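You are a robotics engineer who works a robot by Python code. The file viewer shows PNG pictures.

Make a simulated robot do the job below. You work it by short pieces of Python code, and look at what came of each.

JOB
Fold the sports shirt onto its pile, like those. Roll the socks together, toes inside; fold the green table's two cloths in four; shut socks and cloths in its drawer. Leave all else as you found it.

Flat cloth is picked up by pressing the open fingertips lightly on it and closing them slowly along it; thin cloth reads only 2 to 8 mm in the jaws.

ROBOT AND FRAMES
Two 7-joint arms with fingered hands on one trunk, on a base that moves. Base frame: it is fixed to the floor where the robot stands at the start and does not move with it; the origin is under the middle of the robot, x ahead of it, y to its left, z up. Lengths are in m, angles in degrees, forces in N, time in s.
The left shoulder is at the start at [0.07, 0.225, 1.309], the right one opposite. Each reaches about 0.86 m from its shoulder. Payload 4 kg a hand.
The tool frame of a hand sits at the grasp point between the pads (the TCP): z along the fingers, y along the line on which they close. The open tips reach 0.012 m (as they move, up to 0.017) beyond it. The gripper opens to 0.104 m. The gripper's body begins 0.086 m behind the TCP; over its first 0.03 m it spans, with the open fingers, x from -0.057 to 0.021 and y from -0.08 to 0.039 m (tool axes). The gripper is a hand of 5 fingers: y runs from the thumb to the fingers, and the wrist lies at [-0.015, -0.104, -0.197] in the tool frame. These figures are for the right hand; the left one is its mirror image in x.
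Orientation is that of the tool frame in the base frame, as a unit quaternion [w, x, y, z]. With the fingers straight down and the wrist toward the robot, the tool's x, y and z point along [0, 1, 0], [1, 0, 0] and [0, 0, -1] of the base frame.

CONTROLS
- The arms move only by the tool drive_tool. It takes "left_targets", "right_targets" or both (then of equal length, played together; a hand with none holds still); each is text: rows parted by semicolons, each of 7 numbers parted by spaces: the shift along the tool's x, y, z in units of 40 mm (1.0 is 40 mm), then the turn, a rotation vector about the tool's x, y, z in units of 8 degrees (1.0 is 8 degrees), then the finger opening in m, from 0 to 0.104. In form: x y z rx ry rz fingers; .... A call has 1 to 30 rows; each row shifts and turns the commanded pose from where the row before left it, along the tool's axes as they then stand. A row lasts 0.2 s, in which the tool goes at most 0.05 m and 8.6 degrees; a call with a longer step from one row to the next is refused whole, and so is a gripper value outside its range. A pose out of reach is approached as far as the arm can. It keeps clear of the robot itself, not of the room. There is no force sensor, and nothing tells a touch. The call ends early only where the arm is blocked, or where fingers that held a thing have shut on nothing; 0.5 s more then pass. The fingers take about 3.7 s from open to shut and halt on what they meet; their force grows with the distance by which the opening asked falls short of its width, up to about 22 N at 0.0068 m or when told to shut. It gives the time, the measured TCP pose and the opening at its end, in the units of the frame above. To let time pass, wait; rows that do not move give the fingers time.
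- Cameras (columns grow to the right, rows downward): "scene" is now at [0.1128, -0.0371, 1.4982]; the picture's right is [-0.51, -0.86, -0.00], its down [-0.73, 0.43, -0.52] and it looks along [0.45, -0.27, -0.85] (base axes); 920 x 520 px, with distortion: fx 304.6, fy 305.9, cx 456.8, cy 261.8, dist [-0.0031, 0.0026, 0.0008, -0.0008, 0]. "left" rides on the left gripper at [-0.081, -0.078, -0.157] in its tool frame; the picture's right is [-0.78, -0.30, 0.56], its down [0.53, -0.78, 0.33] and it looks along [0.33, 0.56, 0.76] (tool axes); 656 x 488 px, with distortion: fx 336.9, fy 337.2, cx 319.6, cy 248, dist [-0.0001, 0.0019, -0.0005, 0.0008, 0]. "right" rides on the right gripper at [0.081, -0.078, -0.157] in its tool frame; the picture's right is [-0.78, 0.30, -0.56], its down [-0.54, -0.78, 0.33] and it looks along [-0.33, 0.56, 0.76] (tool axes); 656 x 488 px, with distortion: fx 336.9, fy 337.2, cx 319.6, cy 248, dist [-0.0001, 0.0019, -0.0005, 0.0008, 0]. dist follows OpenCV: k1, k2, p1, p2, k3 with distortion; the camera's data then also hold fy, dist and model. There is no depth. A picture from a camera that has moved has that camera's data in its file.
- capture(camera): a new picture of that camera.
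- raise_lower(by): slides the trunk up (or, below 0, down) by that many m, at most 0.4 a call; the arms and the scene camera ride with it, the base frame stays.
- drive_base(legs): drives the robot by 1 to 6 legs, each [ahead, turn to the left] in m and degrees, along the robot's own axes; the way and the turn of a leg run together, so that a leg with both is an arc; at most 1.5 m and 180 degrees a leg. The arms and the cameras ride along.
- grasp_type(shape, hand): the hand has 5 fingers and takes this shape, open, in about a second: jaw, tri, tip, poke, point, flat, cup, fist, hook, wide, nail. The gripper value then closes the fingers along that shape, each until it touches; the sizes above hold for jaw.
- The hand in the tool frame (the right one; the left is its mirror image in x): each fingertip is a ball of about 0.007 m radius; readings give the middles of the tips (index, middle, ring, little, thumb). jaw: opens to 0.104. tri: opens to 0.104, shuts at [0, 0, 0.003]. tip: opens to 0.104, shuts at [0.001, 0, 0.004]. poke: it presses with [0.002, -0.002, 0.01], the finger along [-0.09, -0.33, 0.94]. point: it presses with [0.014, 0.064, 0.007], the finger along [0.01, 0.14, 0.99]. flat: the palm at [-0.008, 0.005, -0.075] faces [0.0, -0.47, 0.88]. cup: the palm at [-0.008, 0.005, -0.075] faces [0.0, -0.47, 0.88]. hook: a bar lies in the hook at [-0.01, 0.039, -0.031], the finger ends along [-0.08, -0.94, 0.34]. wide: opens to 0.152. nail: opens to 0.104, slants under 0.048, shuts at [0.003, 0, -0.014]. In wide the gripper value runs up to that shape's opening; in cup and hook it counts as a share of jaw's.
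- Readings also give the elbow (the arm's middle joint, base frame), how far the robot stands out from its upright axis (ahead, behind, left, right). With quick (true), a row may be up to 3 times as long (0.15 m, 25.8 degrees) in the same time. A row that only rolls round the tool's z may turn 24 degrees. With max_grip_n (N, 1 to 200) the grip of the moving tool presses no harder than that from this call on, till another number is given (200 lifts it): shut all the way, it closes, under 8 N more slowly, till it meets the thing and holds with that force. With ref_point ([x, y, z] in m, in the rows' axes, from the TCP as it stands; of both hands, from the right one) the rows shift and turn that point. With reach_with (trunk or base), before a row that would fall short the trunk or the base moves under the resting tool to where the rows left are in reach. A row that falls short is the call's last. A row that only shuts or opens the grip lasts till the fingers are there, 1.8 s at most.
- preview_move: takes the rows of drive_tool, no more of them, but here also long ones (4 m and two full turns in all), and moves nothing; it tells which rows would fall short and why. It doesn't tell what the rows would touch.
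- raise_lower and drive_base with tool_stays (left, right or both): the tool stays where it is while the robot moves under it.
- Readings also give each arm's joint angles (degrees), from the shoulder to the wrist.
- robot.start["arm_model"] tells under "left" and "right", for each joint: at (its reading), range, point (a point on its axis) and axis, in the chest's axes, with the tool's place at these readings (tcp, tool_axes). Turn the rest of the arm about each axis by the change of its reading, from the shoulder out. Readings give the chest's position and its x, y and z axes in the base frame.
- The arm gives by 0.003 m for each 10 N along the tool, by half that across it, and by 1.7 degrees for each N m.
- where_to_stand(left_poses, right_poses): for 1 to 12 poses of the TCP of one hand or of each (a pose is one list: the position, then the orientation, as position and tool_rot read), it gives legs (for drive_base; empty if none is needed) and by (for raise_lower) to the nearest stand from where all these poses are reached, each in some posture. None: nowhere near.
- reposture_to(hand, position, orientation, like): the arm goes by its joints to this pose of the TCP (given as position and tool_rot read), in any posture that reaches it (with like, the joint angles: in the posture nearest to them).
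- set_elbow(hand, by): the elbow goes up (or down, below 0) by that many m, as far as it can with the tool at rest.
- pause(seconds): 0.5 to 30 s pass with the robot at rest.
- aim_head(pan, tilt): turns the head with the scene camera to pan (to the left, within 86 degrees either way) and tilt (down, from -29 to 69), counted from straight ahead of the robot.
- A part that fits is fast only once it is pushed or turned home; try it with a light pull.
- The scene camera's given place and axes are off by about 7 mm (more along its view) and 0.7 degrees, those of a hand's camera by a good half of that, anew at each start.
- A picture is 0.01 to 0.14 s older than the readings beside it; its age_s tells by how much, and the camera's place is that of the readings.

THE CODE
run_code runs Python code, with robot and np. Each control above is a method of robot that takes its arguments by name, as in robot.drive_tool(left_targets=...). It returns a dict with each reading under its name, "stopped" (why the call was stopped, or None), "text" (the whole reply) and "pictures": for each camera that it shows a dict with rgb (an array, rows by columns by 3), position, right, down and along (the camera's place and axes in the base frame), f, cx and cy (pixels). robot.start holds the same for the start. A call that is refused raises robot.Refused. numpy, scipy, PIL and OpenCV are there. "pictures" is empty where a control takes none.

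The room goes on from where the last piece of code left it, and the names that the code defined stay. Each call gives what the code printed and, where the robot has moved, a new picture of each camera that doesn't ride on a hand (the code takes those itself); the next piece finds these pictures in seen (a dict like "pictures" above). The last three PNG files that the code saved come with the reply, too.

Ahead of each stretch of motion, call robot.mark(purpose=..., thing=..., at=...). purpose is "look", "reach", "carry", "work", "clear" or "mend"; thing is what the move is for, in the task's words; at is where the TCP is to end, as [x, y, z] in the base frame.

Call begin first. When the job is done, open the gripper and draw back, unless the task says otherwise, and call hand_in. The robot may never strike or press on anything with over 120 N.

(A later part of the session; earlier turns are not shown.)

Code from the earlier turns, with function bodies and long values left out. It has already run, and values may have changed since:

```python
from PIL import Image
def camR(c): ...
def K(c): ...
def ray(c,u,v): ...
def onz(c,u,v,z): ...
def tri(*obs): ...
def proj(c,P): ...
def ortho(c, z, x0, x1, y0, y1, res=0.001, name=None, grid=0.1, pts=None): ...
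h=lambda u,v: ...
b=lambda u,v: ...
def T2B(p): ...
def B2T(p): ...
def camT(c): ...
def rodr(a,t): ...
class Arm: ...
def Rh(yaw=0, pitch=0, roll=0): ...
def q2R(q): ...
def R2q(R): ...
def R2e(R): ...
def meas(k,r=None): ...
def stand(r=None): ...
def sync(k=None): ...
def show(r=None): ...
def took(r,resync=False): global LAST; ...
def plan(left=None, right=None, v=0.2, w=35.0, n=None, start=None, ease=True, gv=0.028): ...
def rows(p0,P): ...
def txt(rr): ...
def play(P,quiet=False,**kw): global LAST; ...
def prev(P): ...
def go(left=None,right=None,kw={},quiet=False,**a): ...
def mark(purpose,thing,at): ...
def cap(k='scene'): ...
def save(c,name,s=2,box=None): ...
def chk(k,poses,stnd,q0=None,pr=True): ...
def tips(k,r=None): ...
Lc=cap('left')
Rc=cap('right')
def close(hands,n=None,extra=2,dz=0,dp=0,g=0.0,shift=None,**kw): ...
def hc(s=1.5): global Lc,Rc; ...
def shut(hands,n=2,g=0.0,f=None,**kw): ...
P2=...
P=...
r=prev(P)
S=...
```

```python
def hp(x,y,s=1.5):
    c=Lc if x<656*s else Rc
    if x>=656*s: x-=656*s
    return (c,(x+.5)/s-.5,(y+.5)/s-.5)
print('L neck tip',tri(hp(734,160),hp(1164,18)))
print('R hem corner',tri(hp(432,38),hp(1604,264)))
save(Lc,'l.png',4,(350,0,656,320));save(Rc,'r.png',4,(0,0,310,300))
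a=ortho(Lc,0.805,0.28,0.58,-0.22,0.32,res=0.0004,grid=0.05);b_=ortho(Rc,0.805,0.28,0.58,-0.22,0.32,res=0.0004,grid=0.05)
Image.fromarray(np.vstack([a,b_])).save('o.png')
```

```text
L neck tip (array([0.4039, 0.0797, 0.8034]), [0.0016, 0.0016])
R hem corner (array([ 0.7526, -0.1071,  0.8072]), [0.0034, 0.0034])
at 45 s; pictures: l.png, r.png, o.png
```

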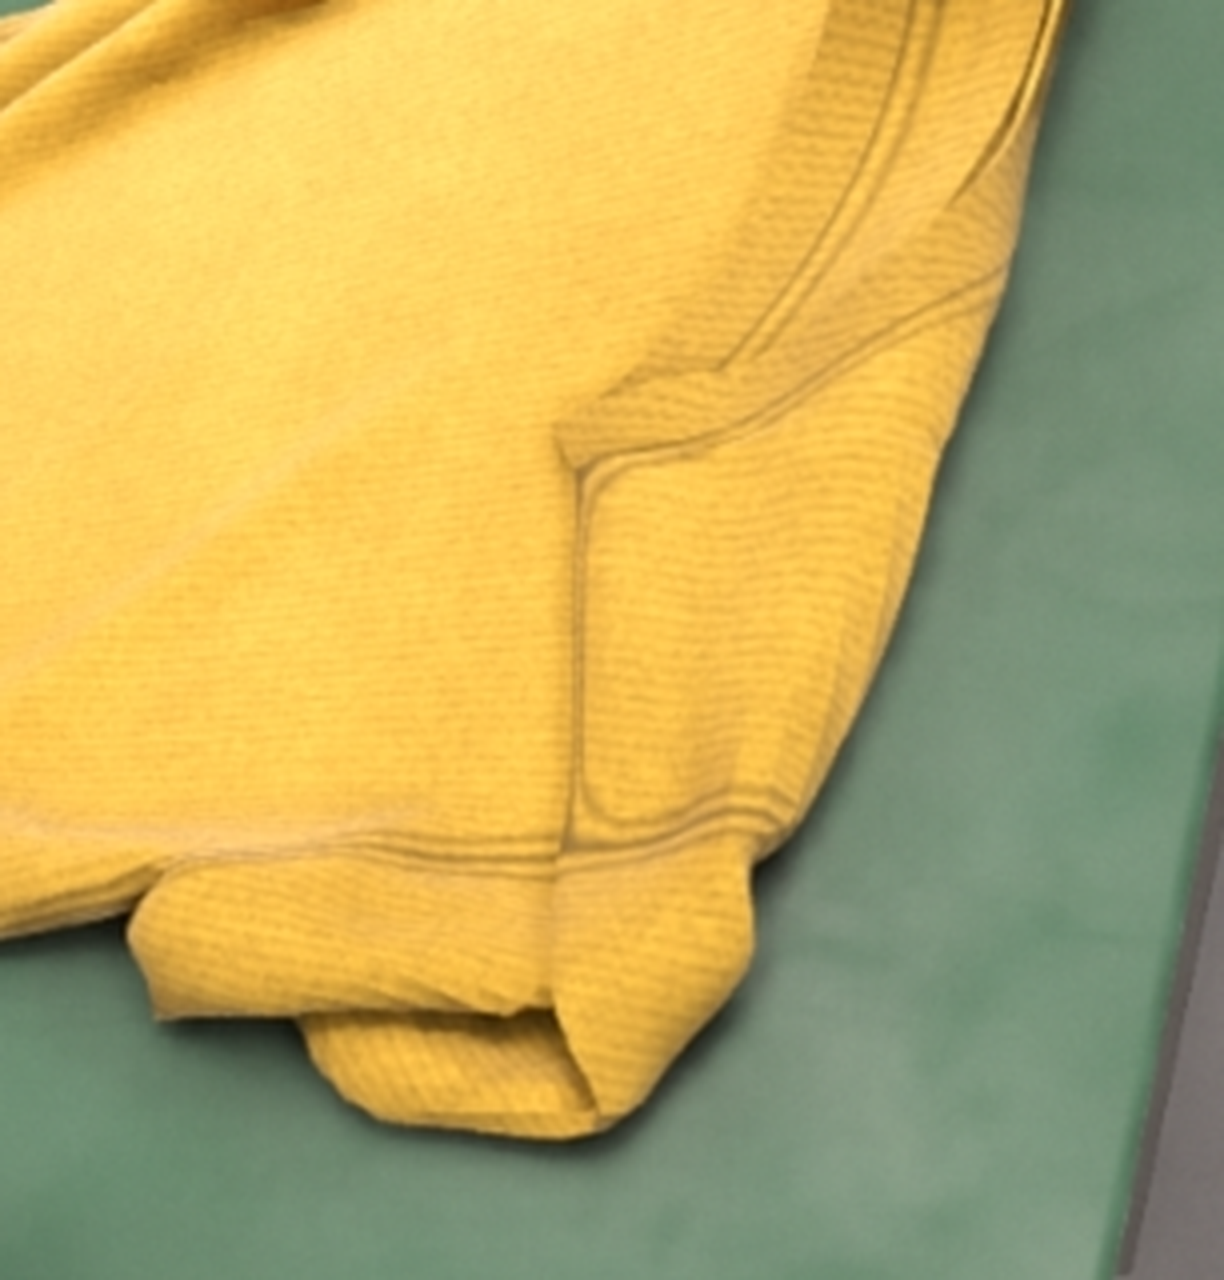

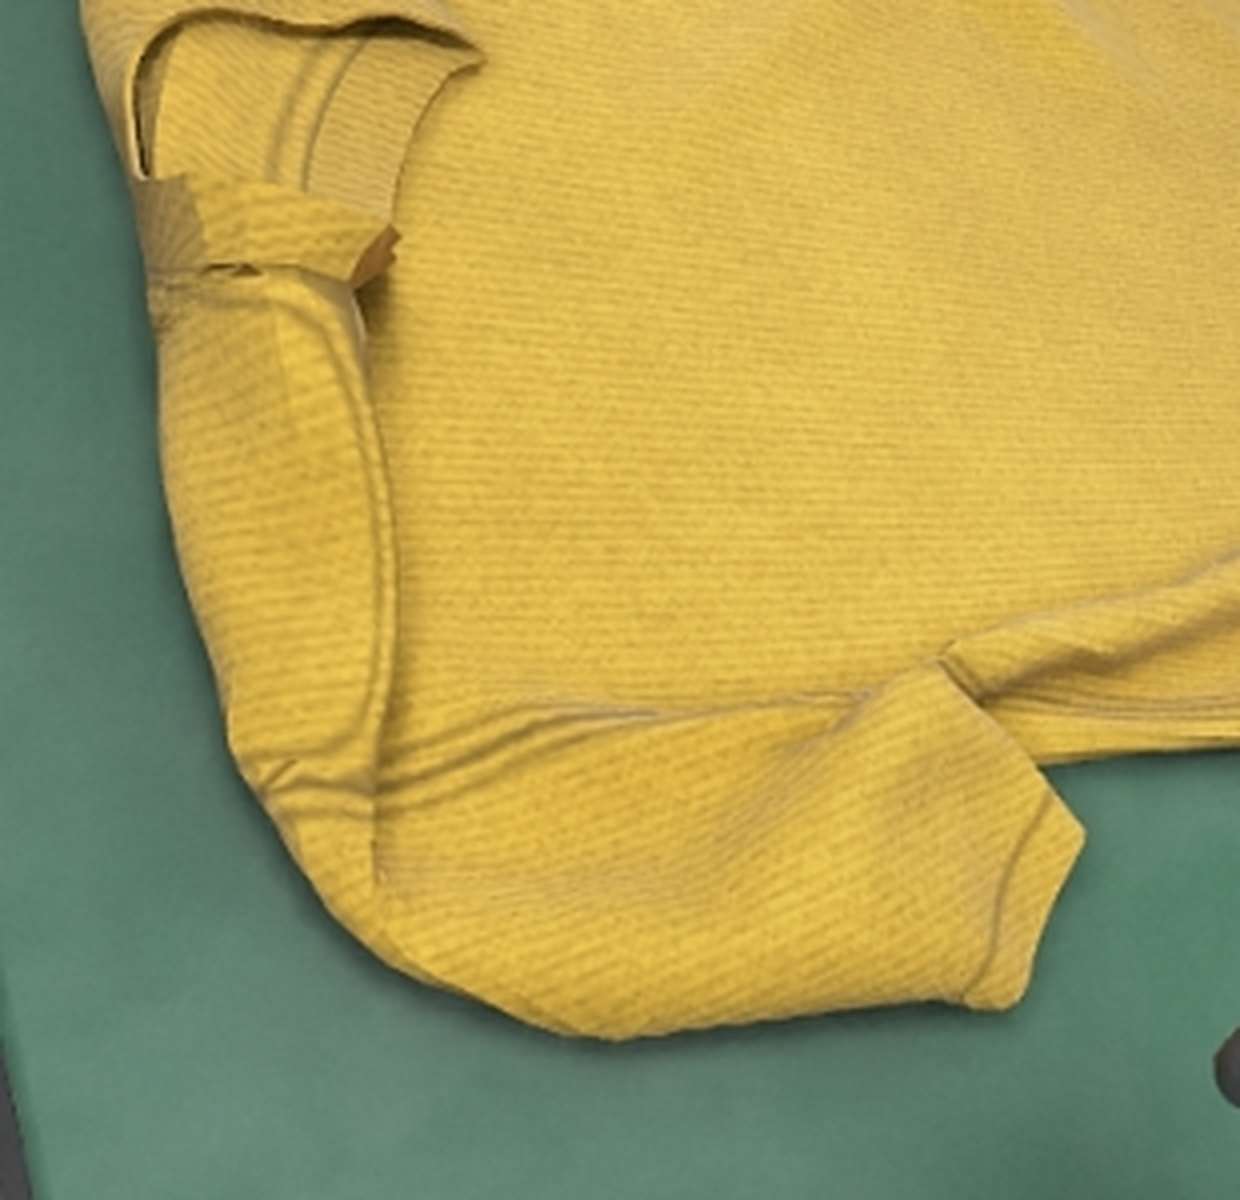

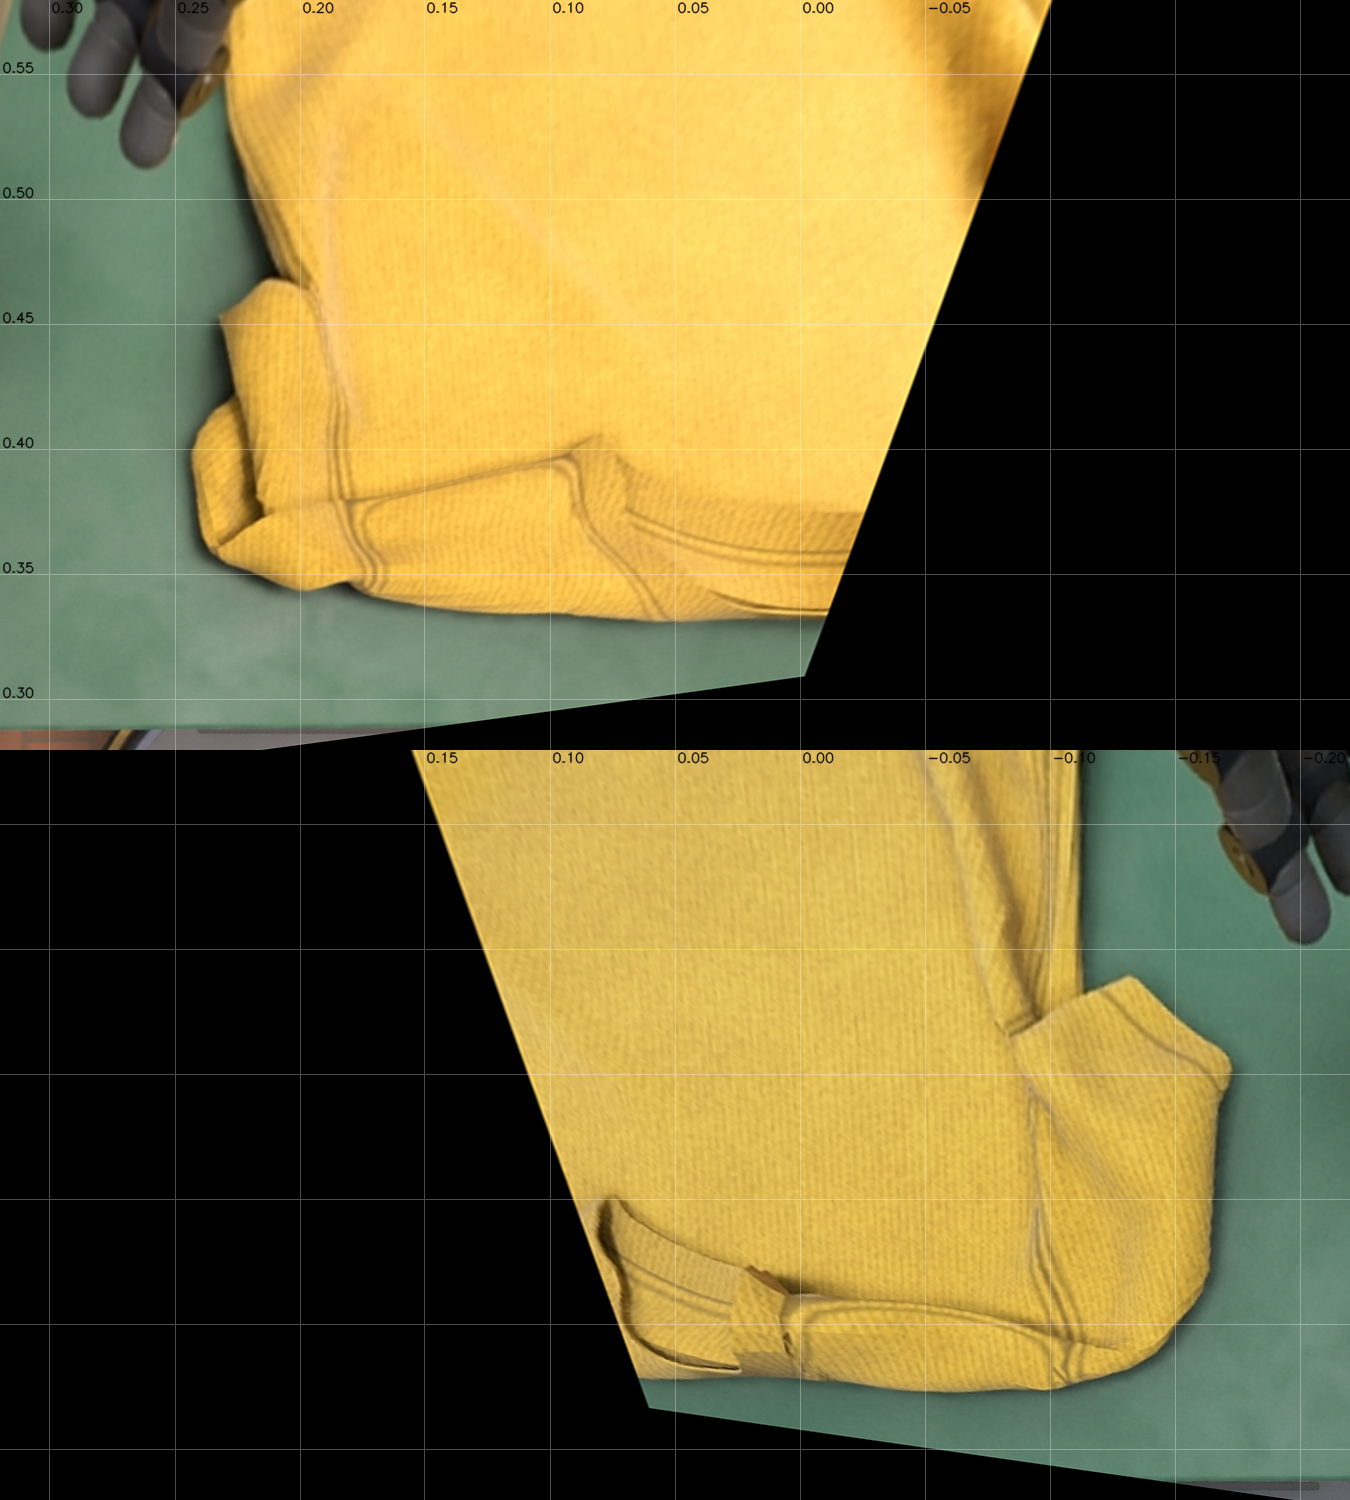

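```python
def at(k,pt,ypr,g,ref):
    # TCP pose that puts the tool point ref (right hand's figures) at pt
    ref=np.array(ref,float)*([-1,1,1] if k=='left' else [1,1,1])
    return np.r_[np.array(pt)-Rh(*ypr)@ref,ypr,g]
def fing(k,pt,ypr,g): return at(k,pt,ypr,g,[-0.003,g/2+0.007,0.004])
def thumb(k,pt,ypr,g): return at(k,pt,ypr,g,[0,-g/2-0.008,0.0035])
g=0.06;zf=0.8115
Lw=[fing('left',p,o,g) for p,o in [([0.44,0.16,0.87],[-38,-15,0]),([0.428,0.112,0.83],[-35,-25,0]),([0.422,0.108,zf],[-35,-25,0])]]
Rw=[fing('right',p,o,g) for p,o in [([0.42,-0.09,0.87],[38,-15,0]),([0.405,-0.033,0.83],[35,-25,0]),([0.398,-0.03,zf],[35,-25,0])]]
Lw2=[fing('left',p,[-35,-25,0],g) for p in ([0.36,0.112,zf],[0.285,0.12,zf])]
Rw2=[fing('right',p,[35,-25,0],g) for p in ([0.345,-0.036,zf],[0.285,-0.045,zf])]
P=plan(left=Lw,right=Rw,v=0.13);P2=plan(start={k:P[k][-1] for k in P},left=Lw2,right=Rw2,v=0.07)
print(Lw2,Rw2)
r=prev({k:np.vstack([P[k],P2[k]]) for k in P})
```

```text
[array([  0.3322,   0.1278,   0.8308, -35.    , -25.    ,   0.    ,   0.06  ]), array([  0.2572,   0.1358,   0.8308, -35.    , -25.    ,   0.    ,   0.06  ])] [array([  0.3172,  -0.0518,   0.8308,  35.    , -25.    ,   0.    ,   0.06  ]), array([  0.2572,  -0.0608,   0.8308,  35.    , -25.    ,   0.    ,   0.06  ])]
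every row is in reach
left fingertips at the last pose, as now bent (base frame): [[0.234, 0.186, 0.815], [0.239, 0.202, 0.815], [0.247, 0.217, 0.818], [0.258, 0.229, 0.828], [0.185, 0.209, 0.841]]
right fingertips at the last pose, as now bent (base frame): [[0.275, 0.034, 0.814], [0.289, 0.024, 0.814], [0.302, 0.015, 0.817], [0.319, 0.01, 0.827], [0.246, -0.011, 0.84]]
at 45 s; pictures: scene
```

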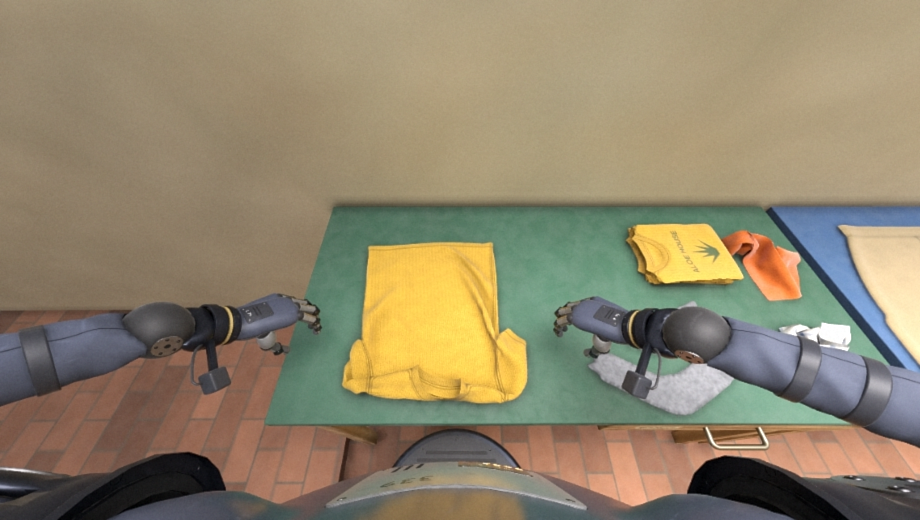

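```python
Lw=[fing('left',p,o,g) for p,o in [([0.445,0.17,0.87],[-48,-15,0]),([0.43,0.112,0.83],[-50,-25,0]),([0.424,0.108,zf],[-50,-25,0])]]
Rw=[fing('right',p,o,g) for p,o in [([0.425,-0.10,0.87],[48,-15,0]),([0.407,-0.035,0.83],[50,-25,0]),([0.40,-0.032,zf],[50,-25,0])]]
Lw2=[fing('left',p,o,g) for p,o in (([0.36,0.113,zf],[-45,-28,0]),([0.292,0.128,zf],[-40,-32,0]))]
Rw2=[fing('right',p,o,g) for p,o in (([0.347,-0.04,zf],[45,-28,0]),([0.292,-0.056,zf],[40,-32,0]))]
P=plan(left=Lw,right=Rw,v=0.12);P2=plan(start={k:P[k][-1] for k in P},left=Lw2,right=Rw2,v=0.07)
r=prev({k:np.vstack([P[k],P2[k]]) for k in P})
if 'every row' in r['text']:
    mark('mend','sports shirt',Rw2[-1])
    play(P);print(tips('left'),tips('right'))
    hc()
```

```text
every row is in reach
left fingertips at the last pose, as now bent (base frame): [[0.238, 0.196, 0.815], [0.245, 0.211, 0.815], [0.254, 0.226, 0.819], [0.268, 0.236, 0.828], [0.195, 0.222, 0.848]]
right fingertips at the last pose, as now bent (base frame): [[0.285, 0.025, 0.815], [0.299, 0.016, 0.814], [0.314, 0.008, 0.818], [0.332, 0.006, 0.827], [0.262, -0.02, 0.847]]
t 48.2 stopped None stand [ 0.0781 -0.0108  1.3086  0.129 ] out [0.41, 0.27, 0.49, 0.42]
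  left [  0.4015   0.1297   0.8309 -49.6568 -24.8876   0.1487   0.0592] err [ 0.0002 -0.0008  0.0001] q [13.7, 36.9, -51.5, 117.1, 31.9, -82.5, 6.6] elb [0.224 0.401 1.046]
  right [  0.3771  -0.0536   0.8298  49.938  -24.5724  -0.0102   0.0587] err [-0.0002  0.0009 -0.001 ] q [23.0, 26.2, -68.5, 114.2, 26.4, -85.6, 21.8] elb [ 0.274 -0.364  1.031]
[[0.4174 0.102  0.8128]
 [0.431  0.1126 0.8123]
 [0.4436 0.1218 0.8153]
 [0.4599 0.1257 0.8257]
 [0.3783 0.1564 0.8442]] [[ 0.3929 -0.0245  0.8106]
 [ 0.4066 -0.0363  0.8111]
 [ 0.4193 -0.0443  0.8148]
 [ 0.4367 -0.0497  0.8238]
 [ 0.3538 -0.0805  0.8429]]
at 48 s; pictures: scene, h.png
```

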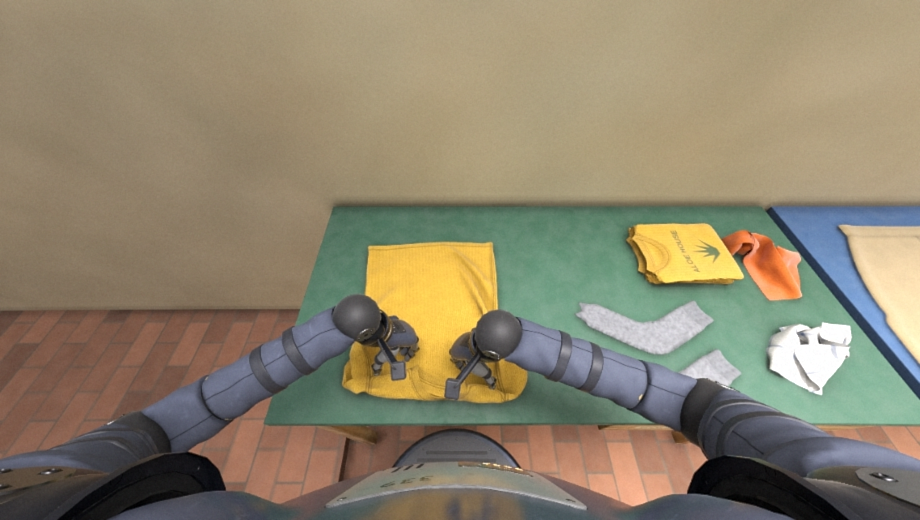

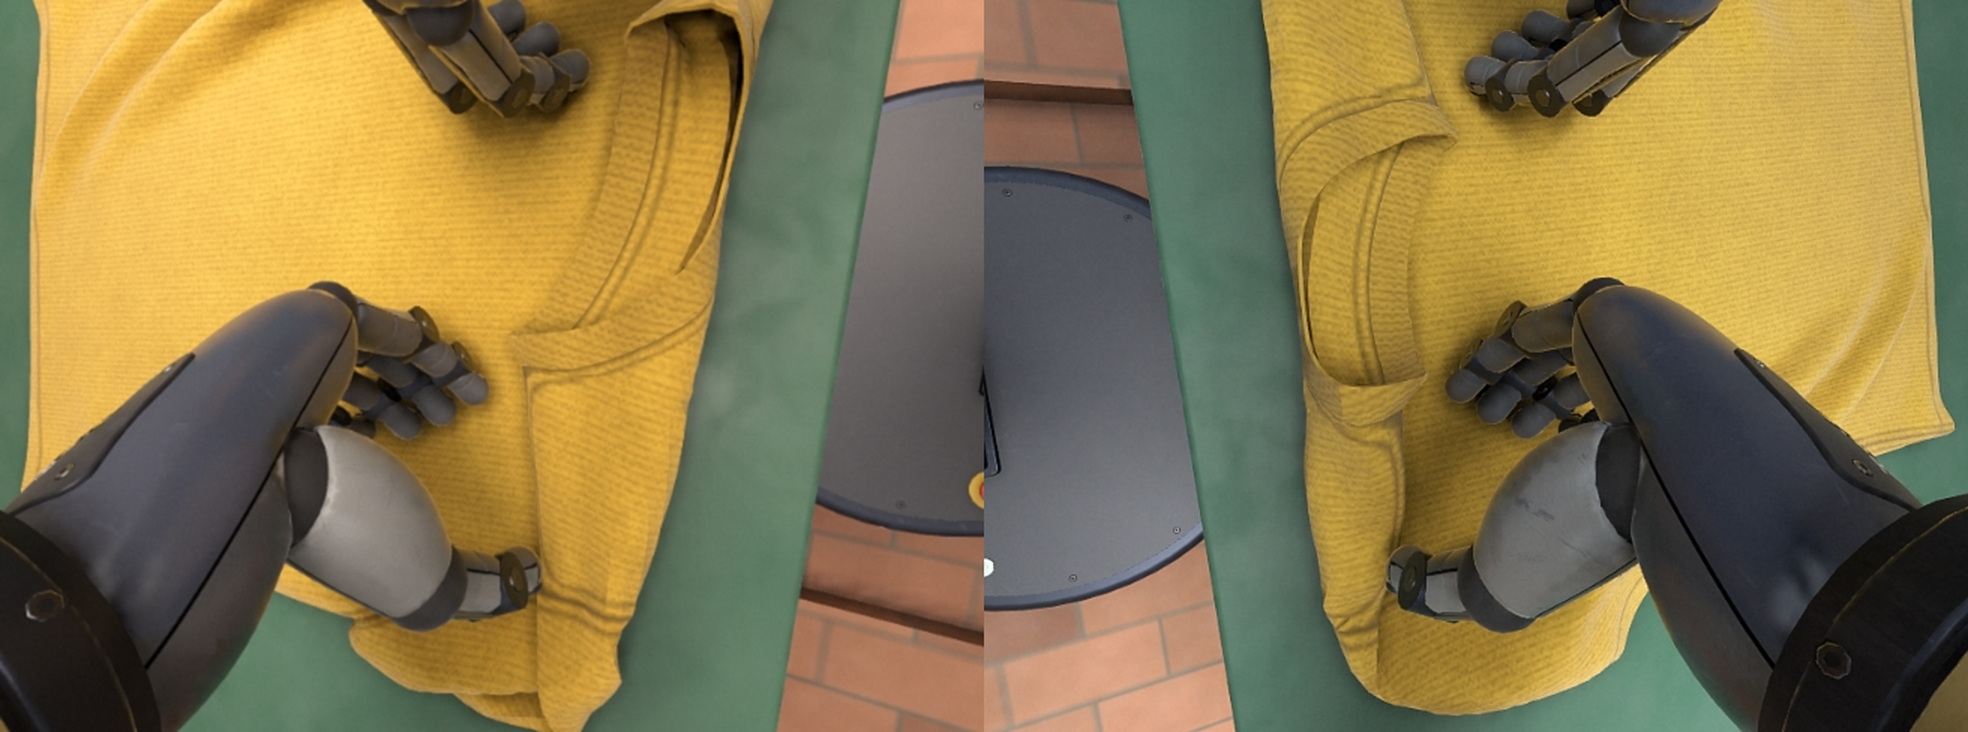

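```python
P2['left'][:,2]-=0.0015;P2['right'][:,2]+=0.0005
play(P2);print(tips('left'),tips('right'))
hc()
```

```text
t 51.1 stopped None stand [ 0.0779 -0.0107  1.3086  0.1305] out [0.28, 0.27, 0.51, 0.43]
  left [  0.2682   0.1442   0.8328 -40.1529 -31.9031  -0.0568   0.0587] err [ 0.0005 -0.0003 -0.0002] q [-2.0, 41.9, -55.2, 131.8, 18.6, -89.5, 24.3] elb [0.149 0.422 1.052]
  right [  0.2677  -0.072    0.8336  40.0131 -31.7766   0.2548   0.0587] err [ 0.      0.0005 -0.0014] q [11.8, 28.0, -72.3, 125.1, 16.8, -96.7, 37.1] elb [ 0.216 -0.374  1.016]
[[0.2865 0.1211 0.811 ]
 [0.2981 0.1338 0.8104]
 [0.3094 0.1448 0.8132]
 [0.3257 0.1506 0.8225]
 [0.2424 0.1654 0.8503]] [[ 0.2862 -0.0478  0.8105]
 [ 0.2978 -0.0618  0.811 ]
 [ 0.3092 -0.0717  0.8143]
 [ 0.3262 -0.0793  0.8223]
 [ 0.2416 -0.0933  0.851 ]]
at 51 s; pictures: scene, h.png
```

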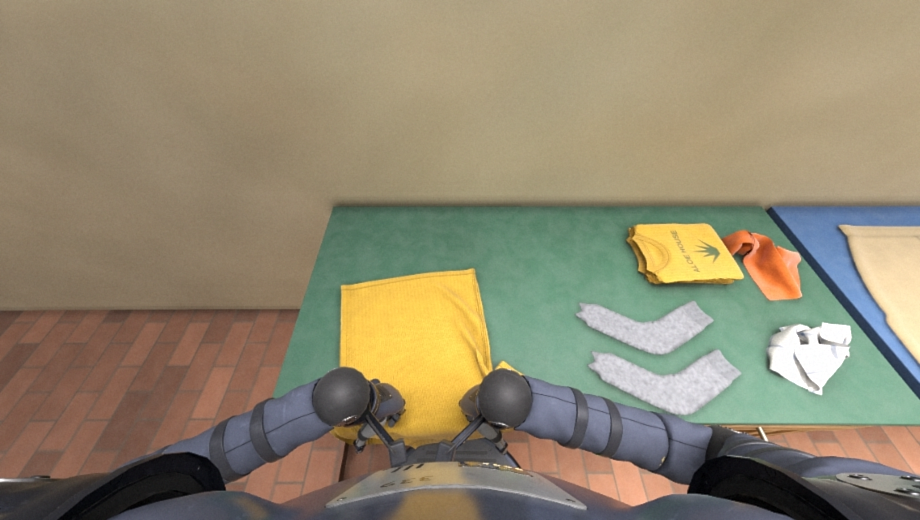

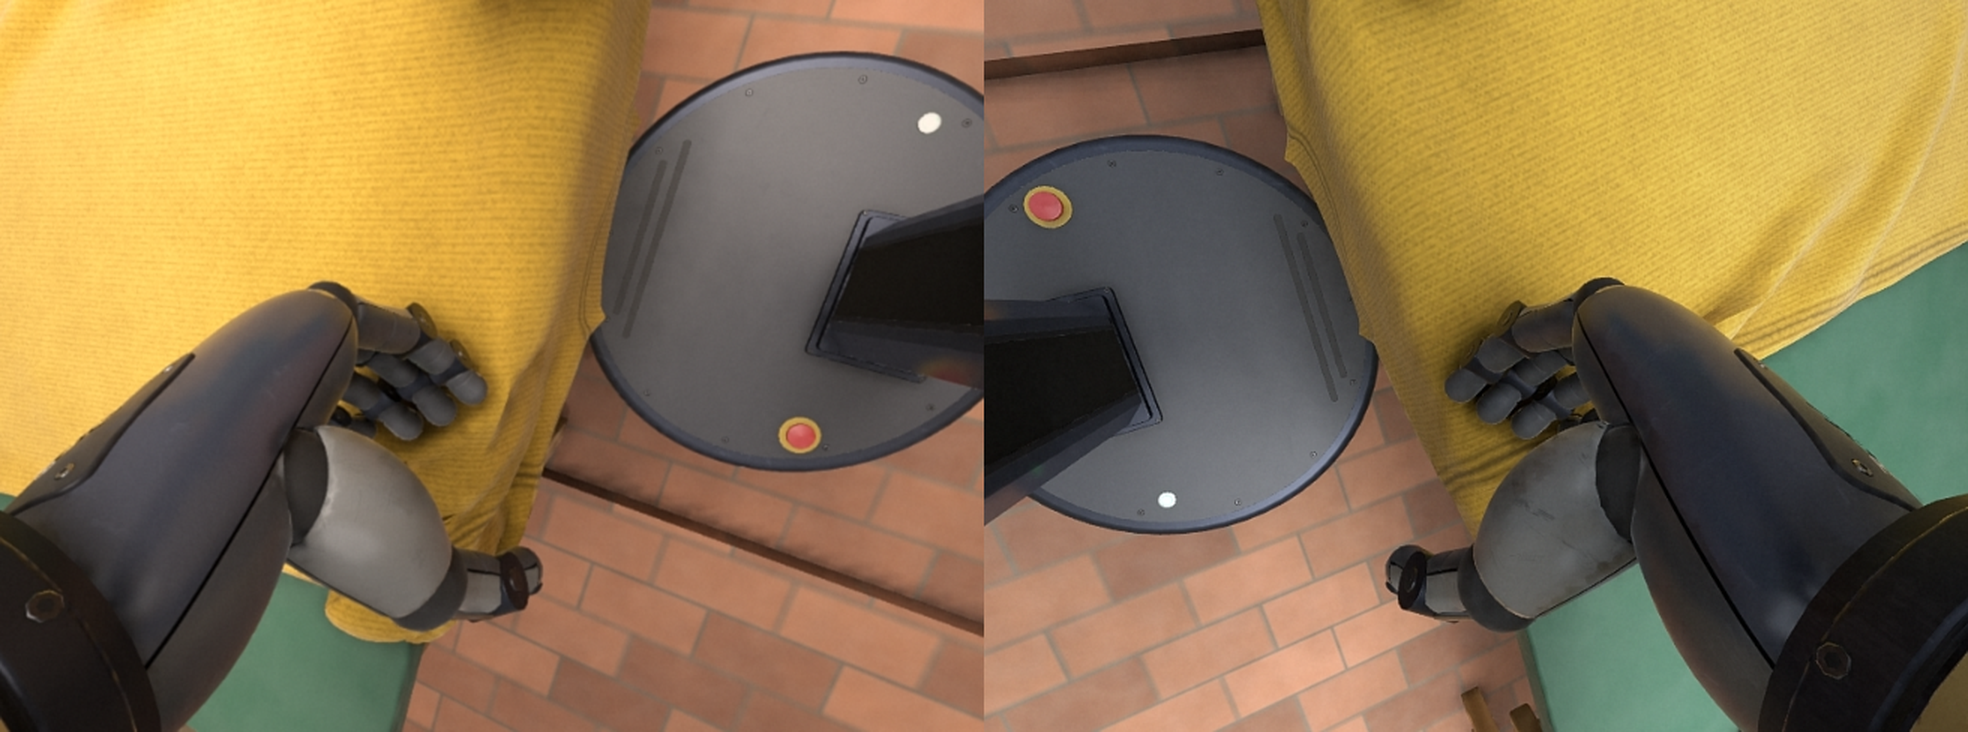

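```python
S=cap();ortho(S,0.805,0.15,0.8,-0.3,0.42,res=0.0006,name='o.png',grid=0.05);
```

```text
at 52 s; pictures: o.png
```

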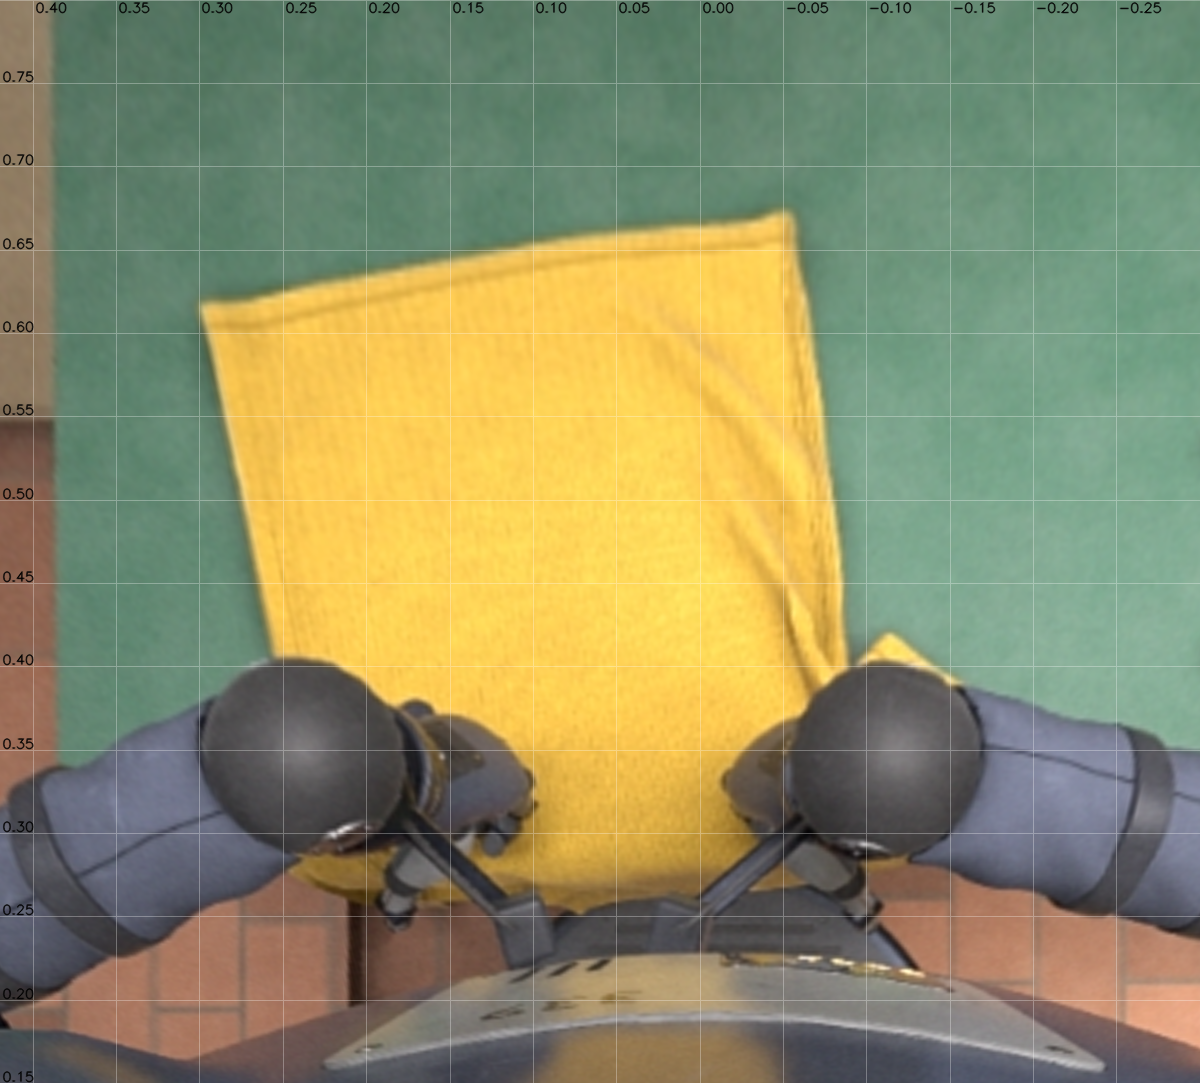

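```python
mark('mend','sports shirt',[0.572,0.265,0.81])
g=0.046
go(left=[[0.29,0.15,0.87,-35,-25,0,0.055],[0.48,0.23,0.88,-5,-5,0,0.05],[0.573,0.263,0.84,8,0,0,g],[0.575,0.264,0.83,8,0,0,g]],v=0.18)
hc()
ortho(Lc,0.805,0.45,0.7,0.1,0.4,res=0.0004,grid=0.05,name='o.png',pts=tips('left'));
```

```text
t 55.5 stopped None stand [ 0.0779 -0.0107  1.3086  0.1305] out [0.56, 0.27, 0.5, 0.43]
  left [ 0.5754  0.264   0.8298  8.0686 -0.1919 -0.1254  0.0463] err [ 0.0004 -0.     -0.0002] q [7.0, 38.0, -28.8, 102.7, 11.5, -61.3, 45.0] elb [0.197 0.41  1.047]
  right [  0.268   -0.0721   0.8336  40.0131 -31.7766   0.2548   0.0587] err [ 0.0003  0.0004 -0.0014] q [11.8, 28.0, -72.3, 125.1, 16.9, -96.7, 37.1] elb [ 0.216 -0.374  1.016]
at 56 s; pictures: scene, h.png, o.png
```

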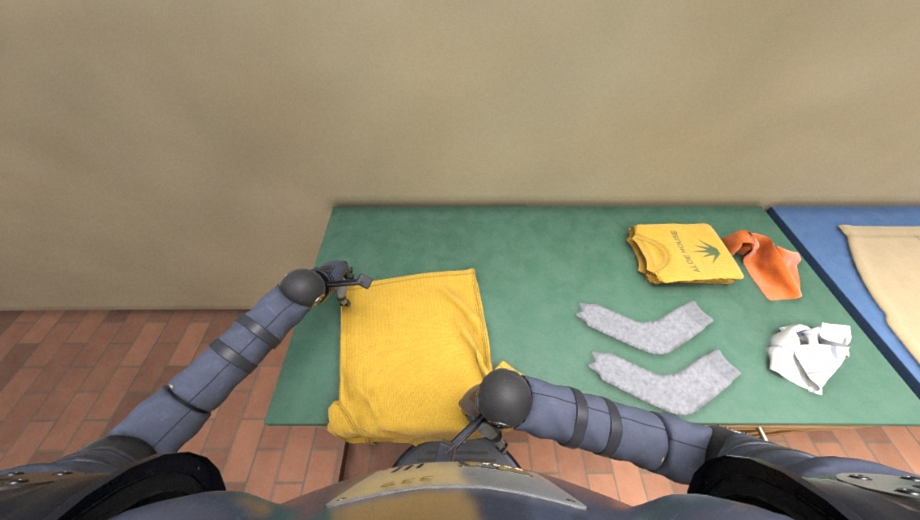

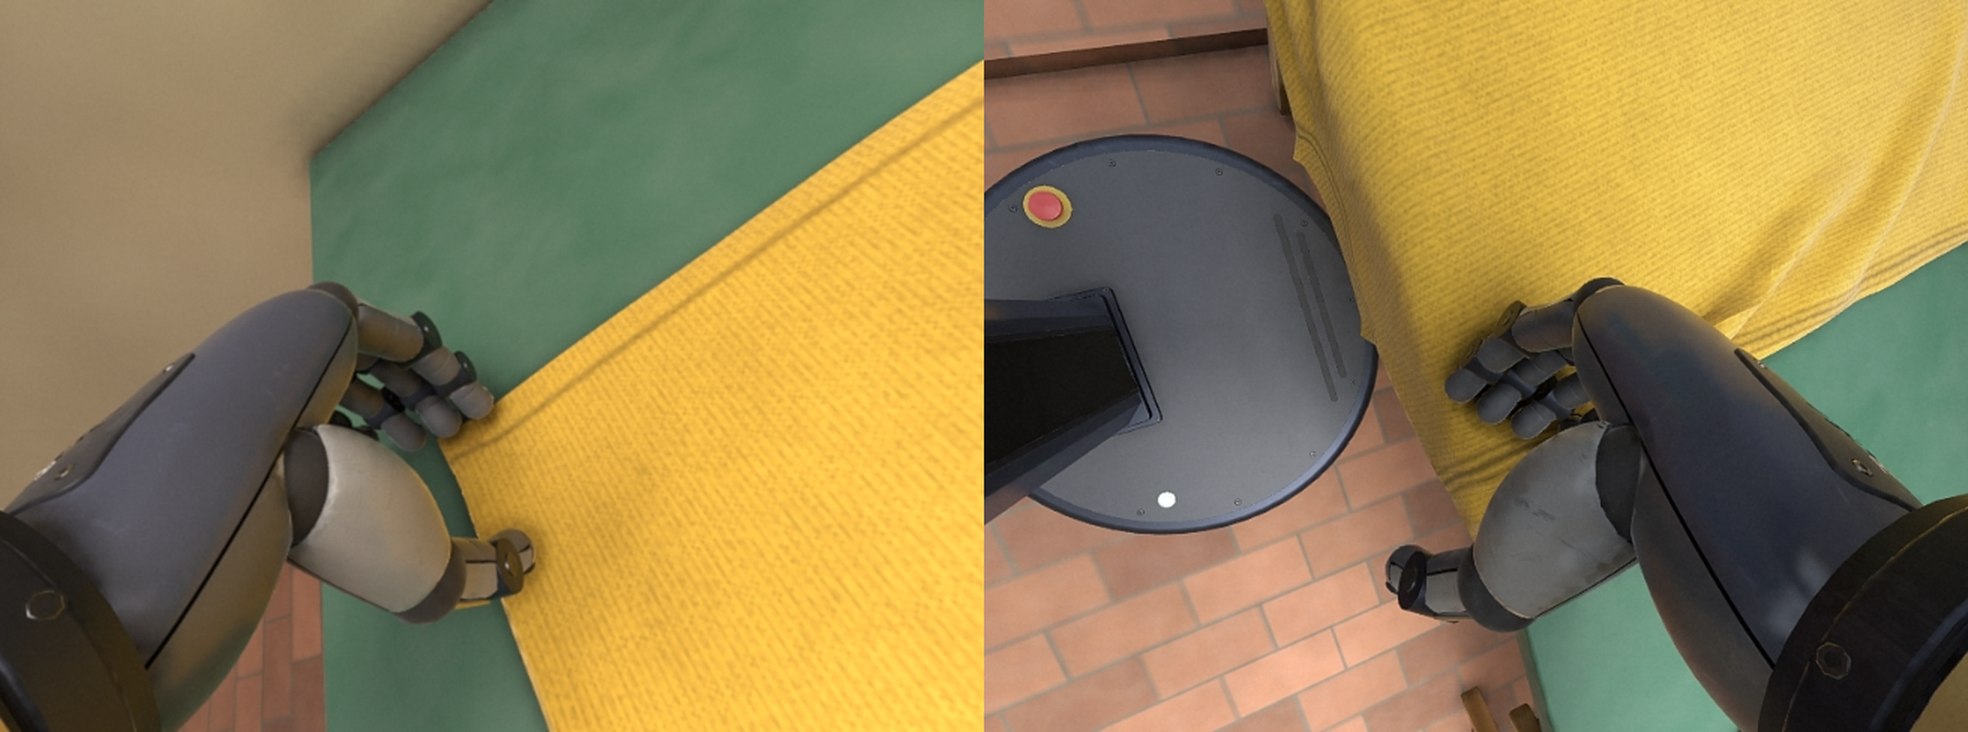

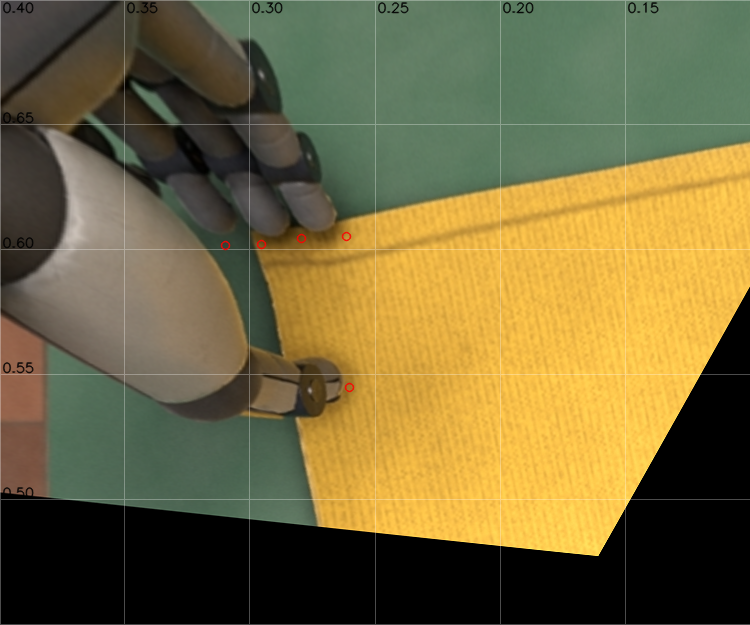

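```python
go(left=[[0.574,0.263,0.811,8,0,0,g]],v=0.05,quiet=True)
go(right=[[0.29,-0.075,0.875,35,-25,0,0.055],[0.52,-0.05,0.88,12,-5,0,0.05],[0.624,-0.032,0.84,6,0,0,g],[0.626,-0.031,0.825,6,0,0,g],[0.626,-0.031,0.811,6,0,0,g]],v=0.17)
hc()
ortho(Rc,0.805,0.5,0.75,-0.15,0.15,res=0.0004,grid=0.05,name='o.png',pts=tips('right'));
```

```text
t 60.2 stopped None stand [ 0.0767 -0.011   1.3095  0.1235] out [0.62, 0.27, 0.5, 0.36]
  left [ 0.5751  0.2618  0.8136  7.9735  0.2841 -0.2247  0.0475] err [ 0.0011 -0.0012  0.0026] q [6.9, 37.3, -30.3, 99.9, 9.8, -58.2, 46.2] elb [0.196 0.406 1.045]
  right [ 0.627  -0.0309  0.8135  6.0024  0.508   0.0681  0.0462] err [0.001  0.0001 0.0025] q [29.2, 12.1, -55.8, 81.0, 2.3, -63.4, 51.1] elb [ 0.317 -0.289  1.03 ]
at 60 s; pictures: scene, h.png, o.png
```

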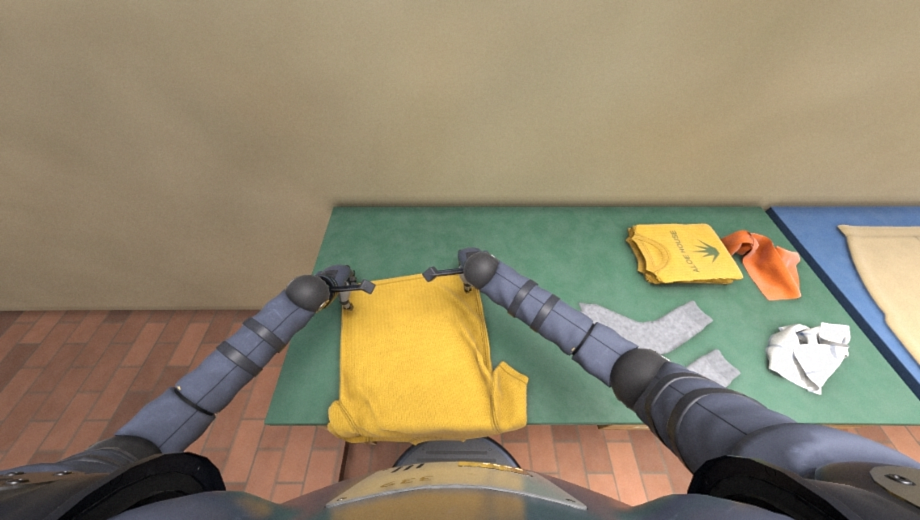

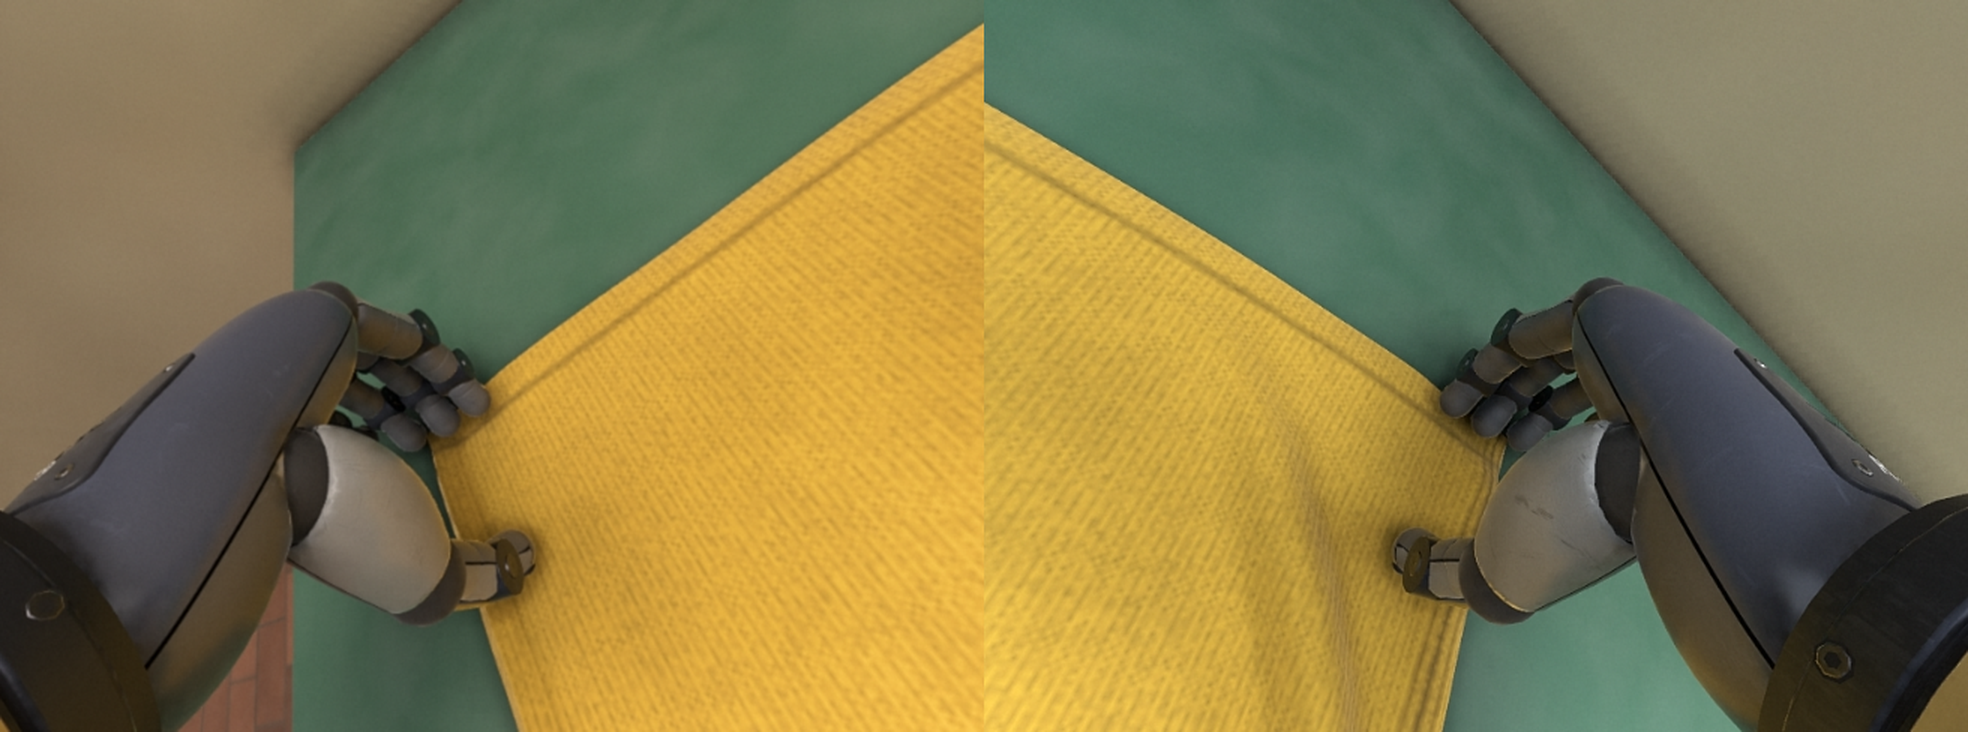

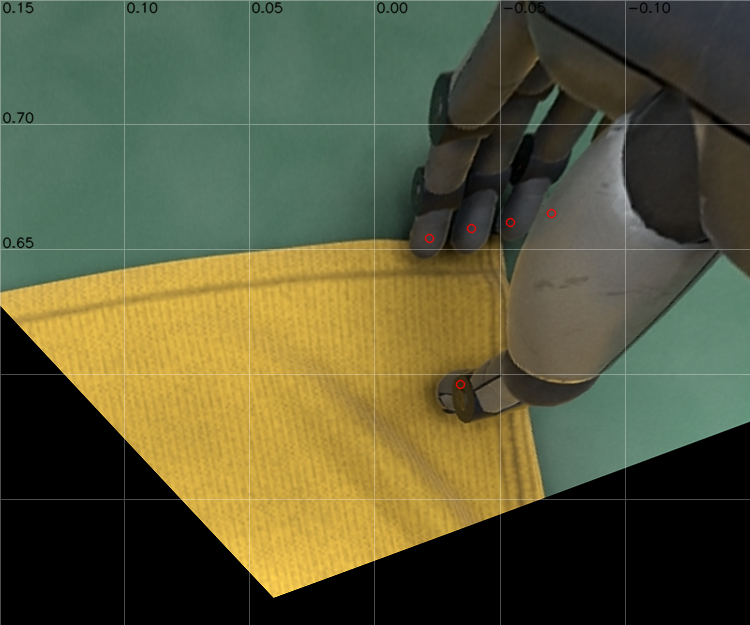

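```python
shut(['left','right'],n=2,f=7.5)
hc()
```

```text
t 62.9 stopped None stand [ 0.0762 -0.0111  1.3094  0.129 ] out [0.6, 0.27, 0.5, 0.36]
  left [ 0.5744  0.2618  0.814   7.9729 -0.0331 -0.1586  0.    ] err [ 0.0004 -0.0012  0.003 ] q [7.0, 37.4, -30.3, 100.0, 10.1, -58.5, 46.0] elb [0.197 0.407 1.045]
  right [ 0.6265 -0.0307  0.8141  6.0024  0.508   0.0681  0.    ] err [0.0005 0.0003 0.0031] q [29.2, 12.2, -55.8, 81.1, 2.3, -63.5, 51.1] elb [ 0.317 -0.289  1.03 ]
left tips [[-0.0069, 0.0025, 0.0042], [0.0124, 0.0018, 0.0036], [0.0271, 0.0003, 0.0002], [0.0427, 0.0022, -0.0121], [-0.0003, -0.0119, 0.0033]]
right tips [[0.007, 0.0035, 0.0039], [-0.0122, 0.0031, 0.0036], [-0.0277, 0.0003, 0.0003], [-0.0437, 0.0016, -0.0128], [0.0001, -0.0123, 0.0041]]
at 63 s; pictures: scene, h.png
```

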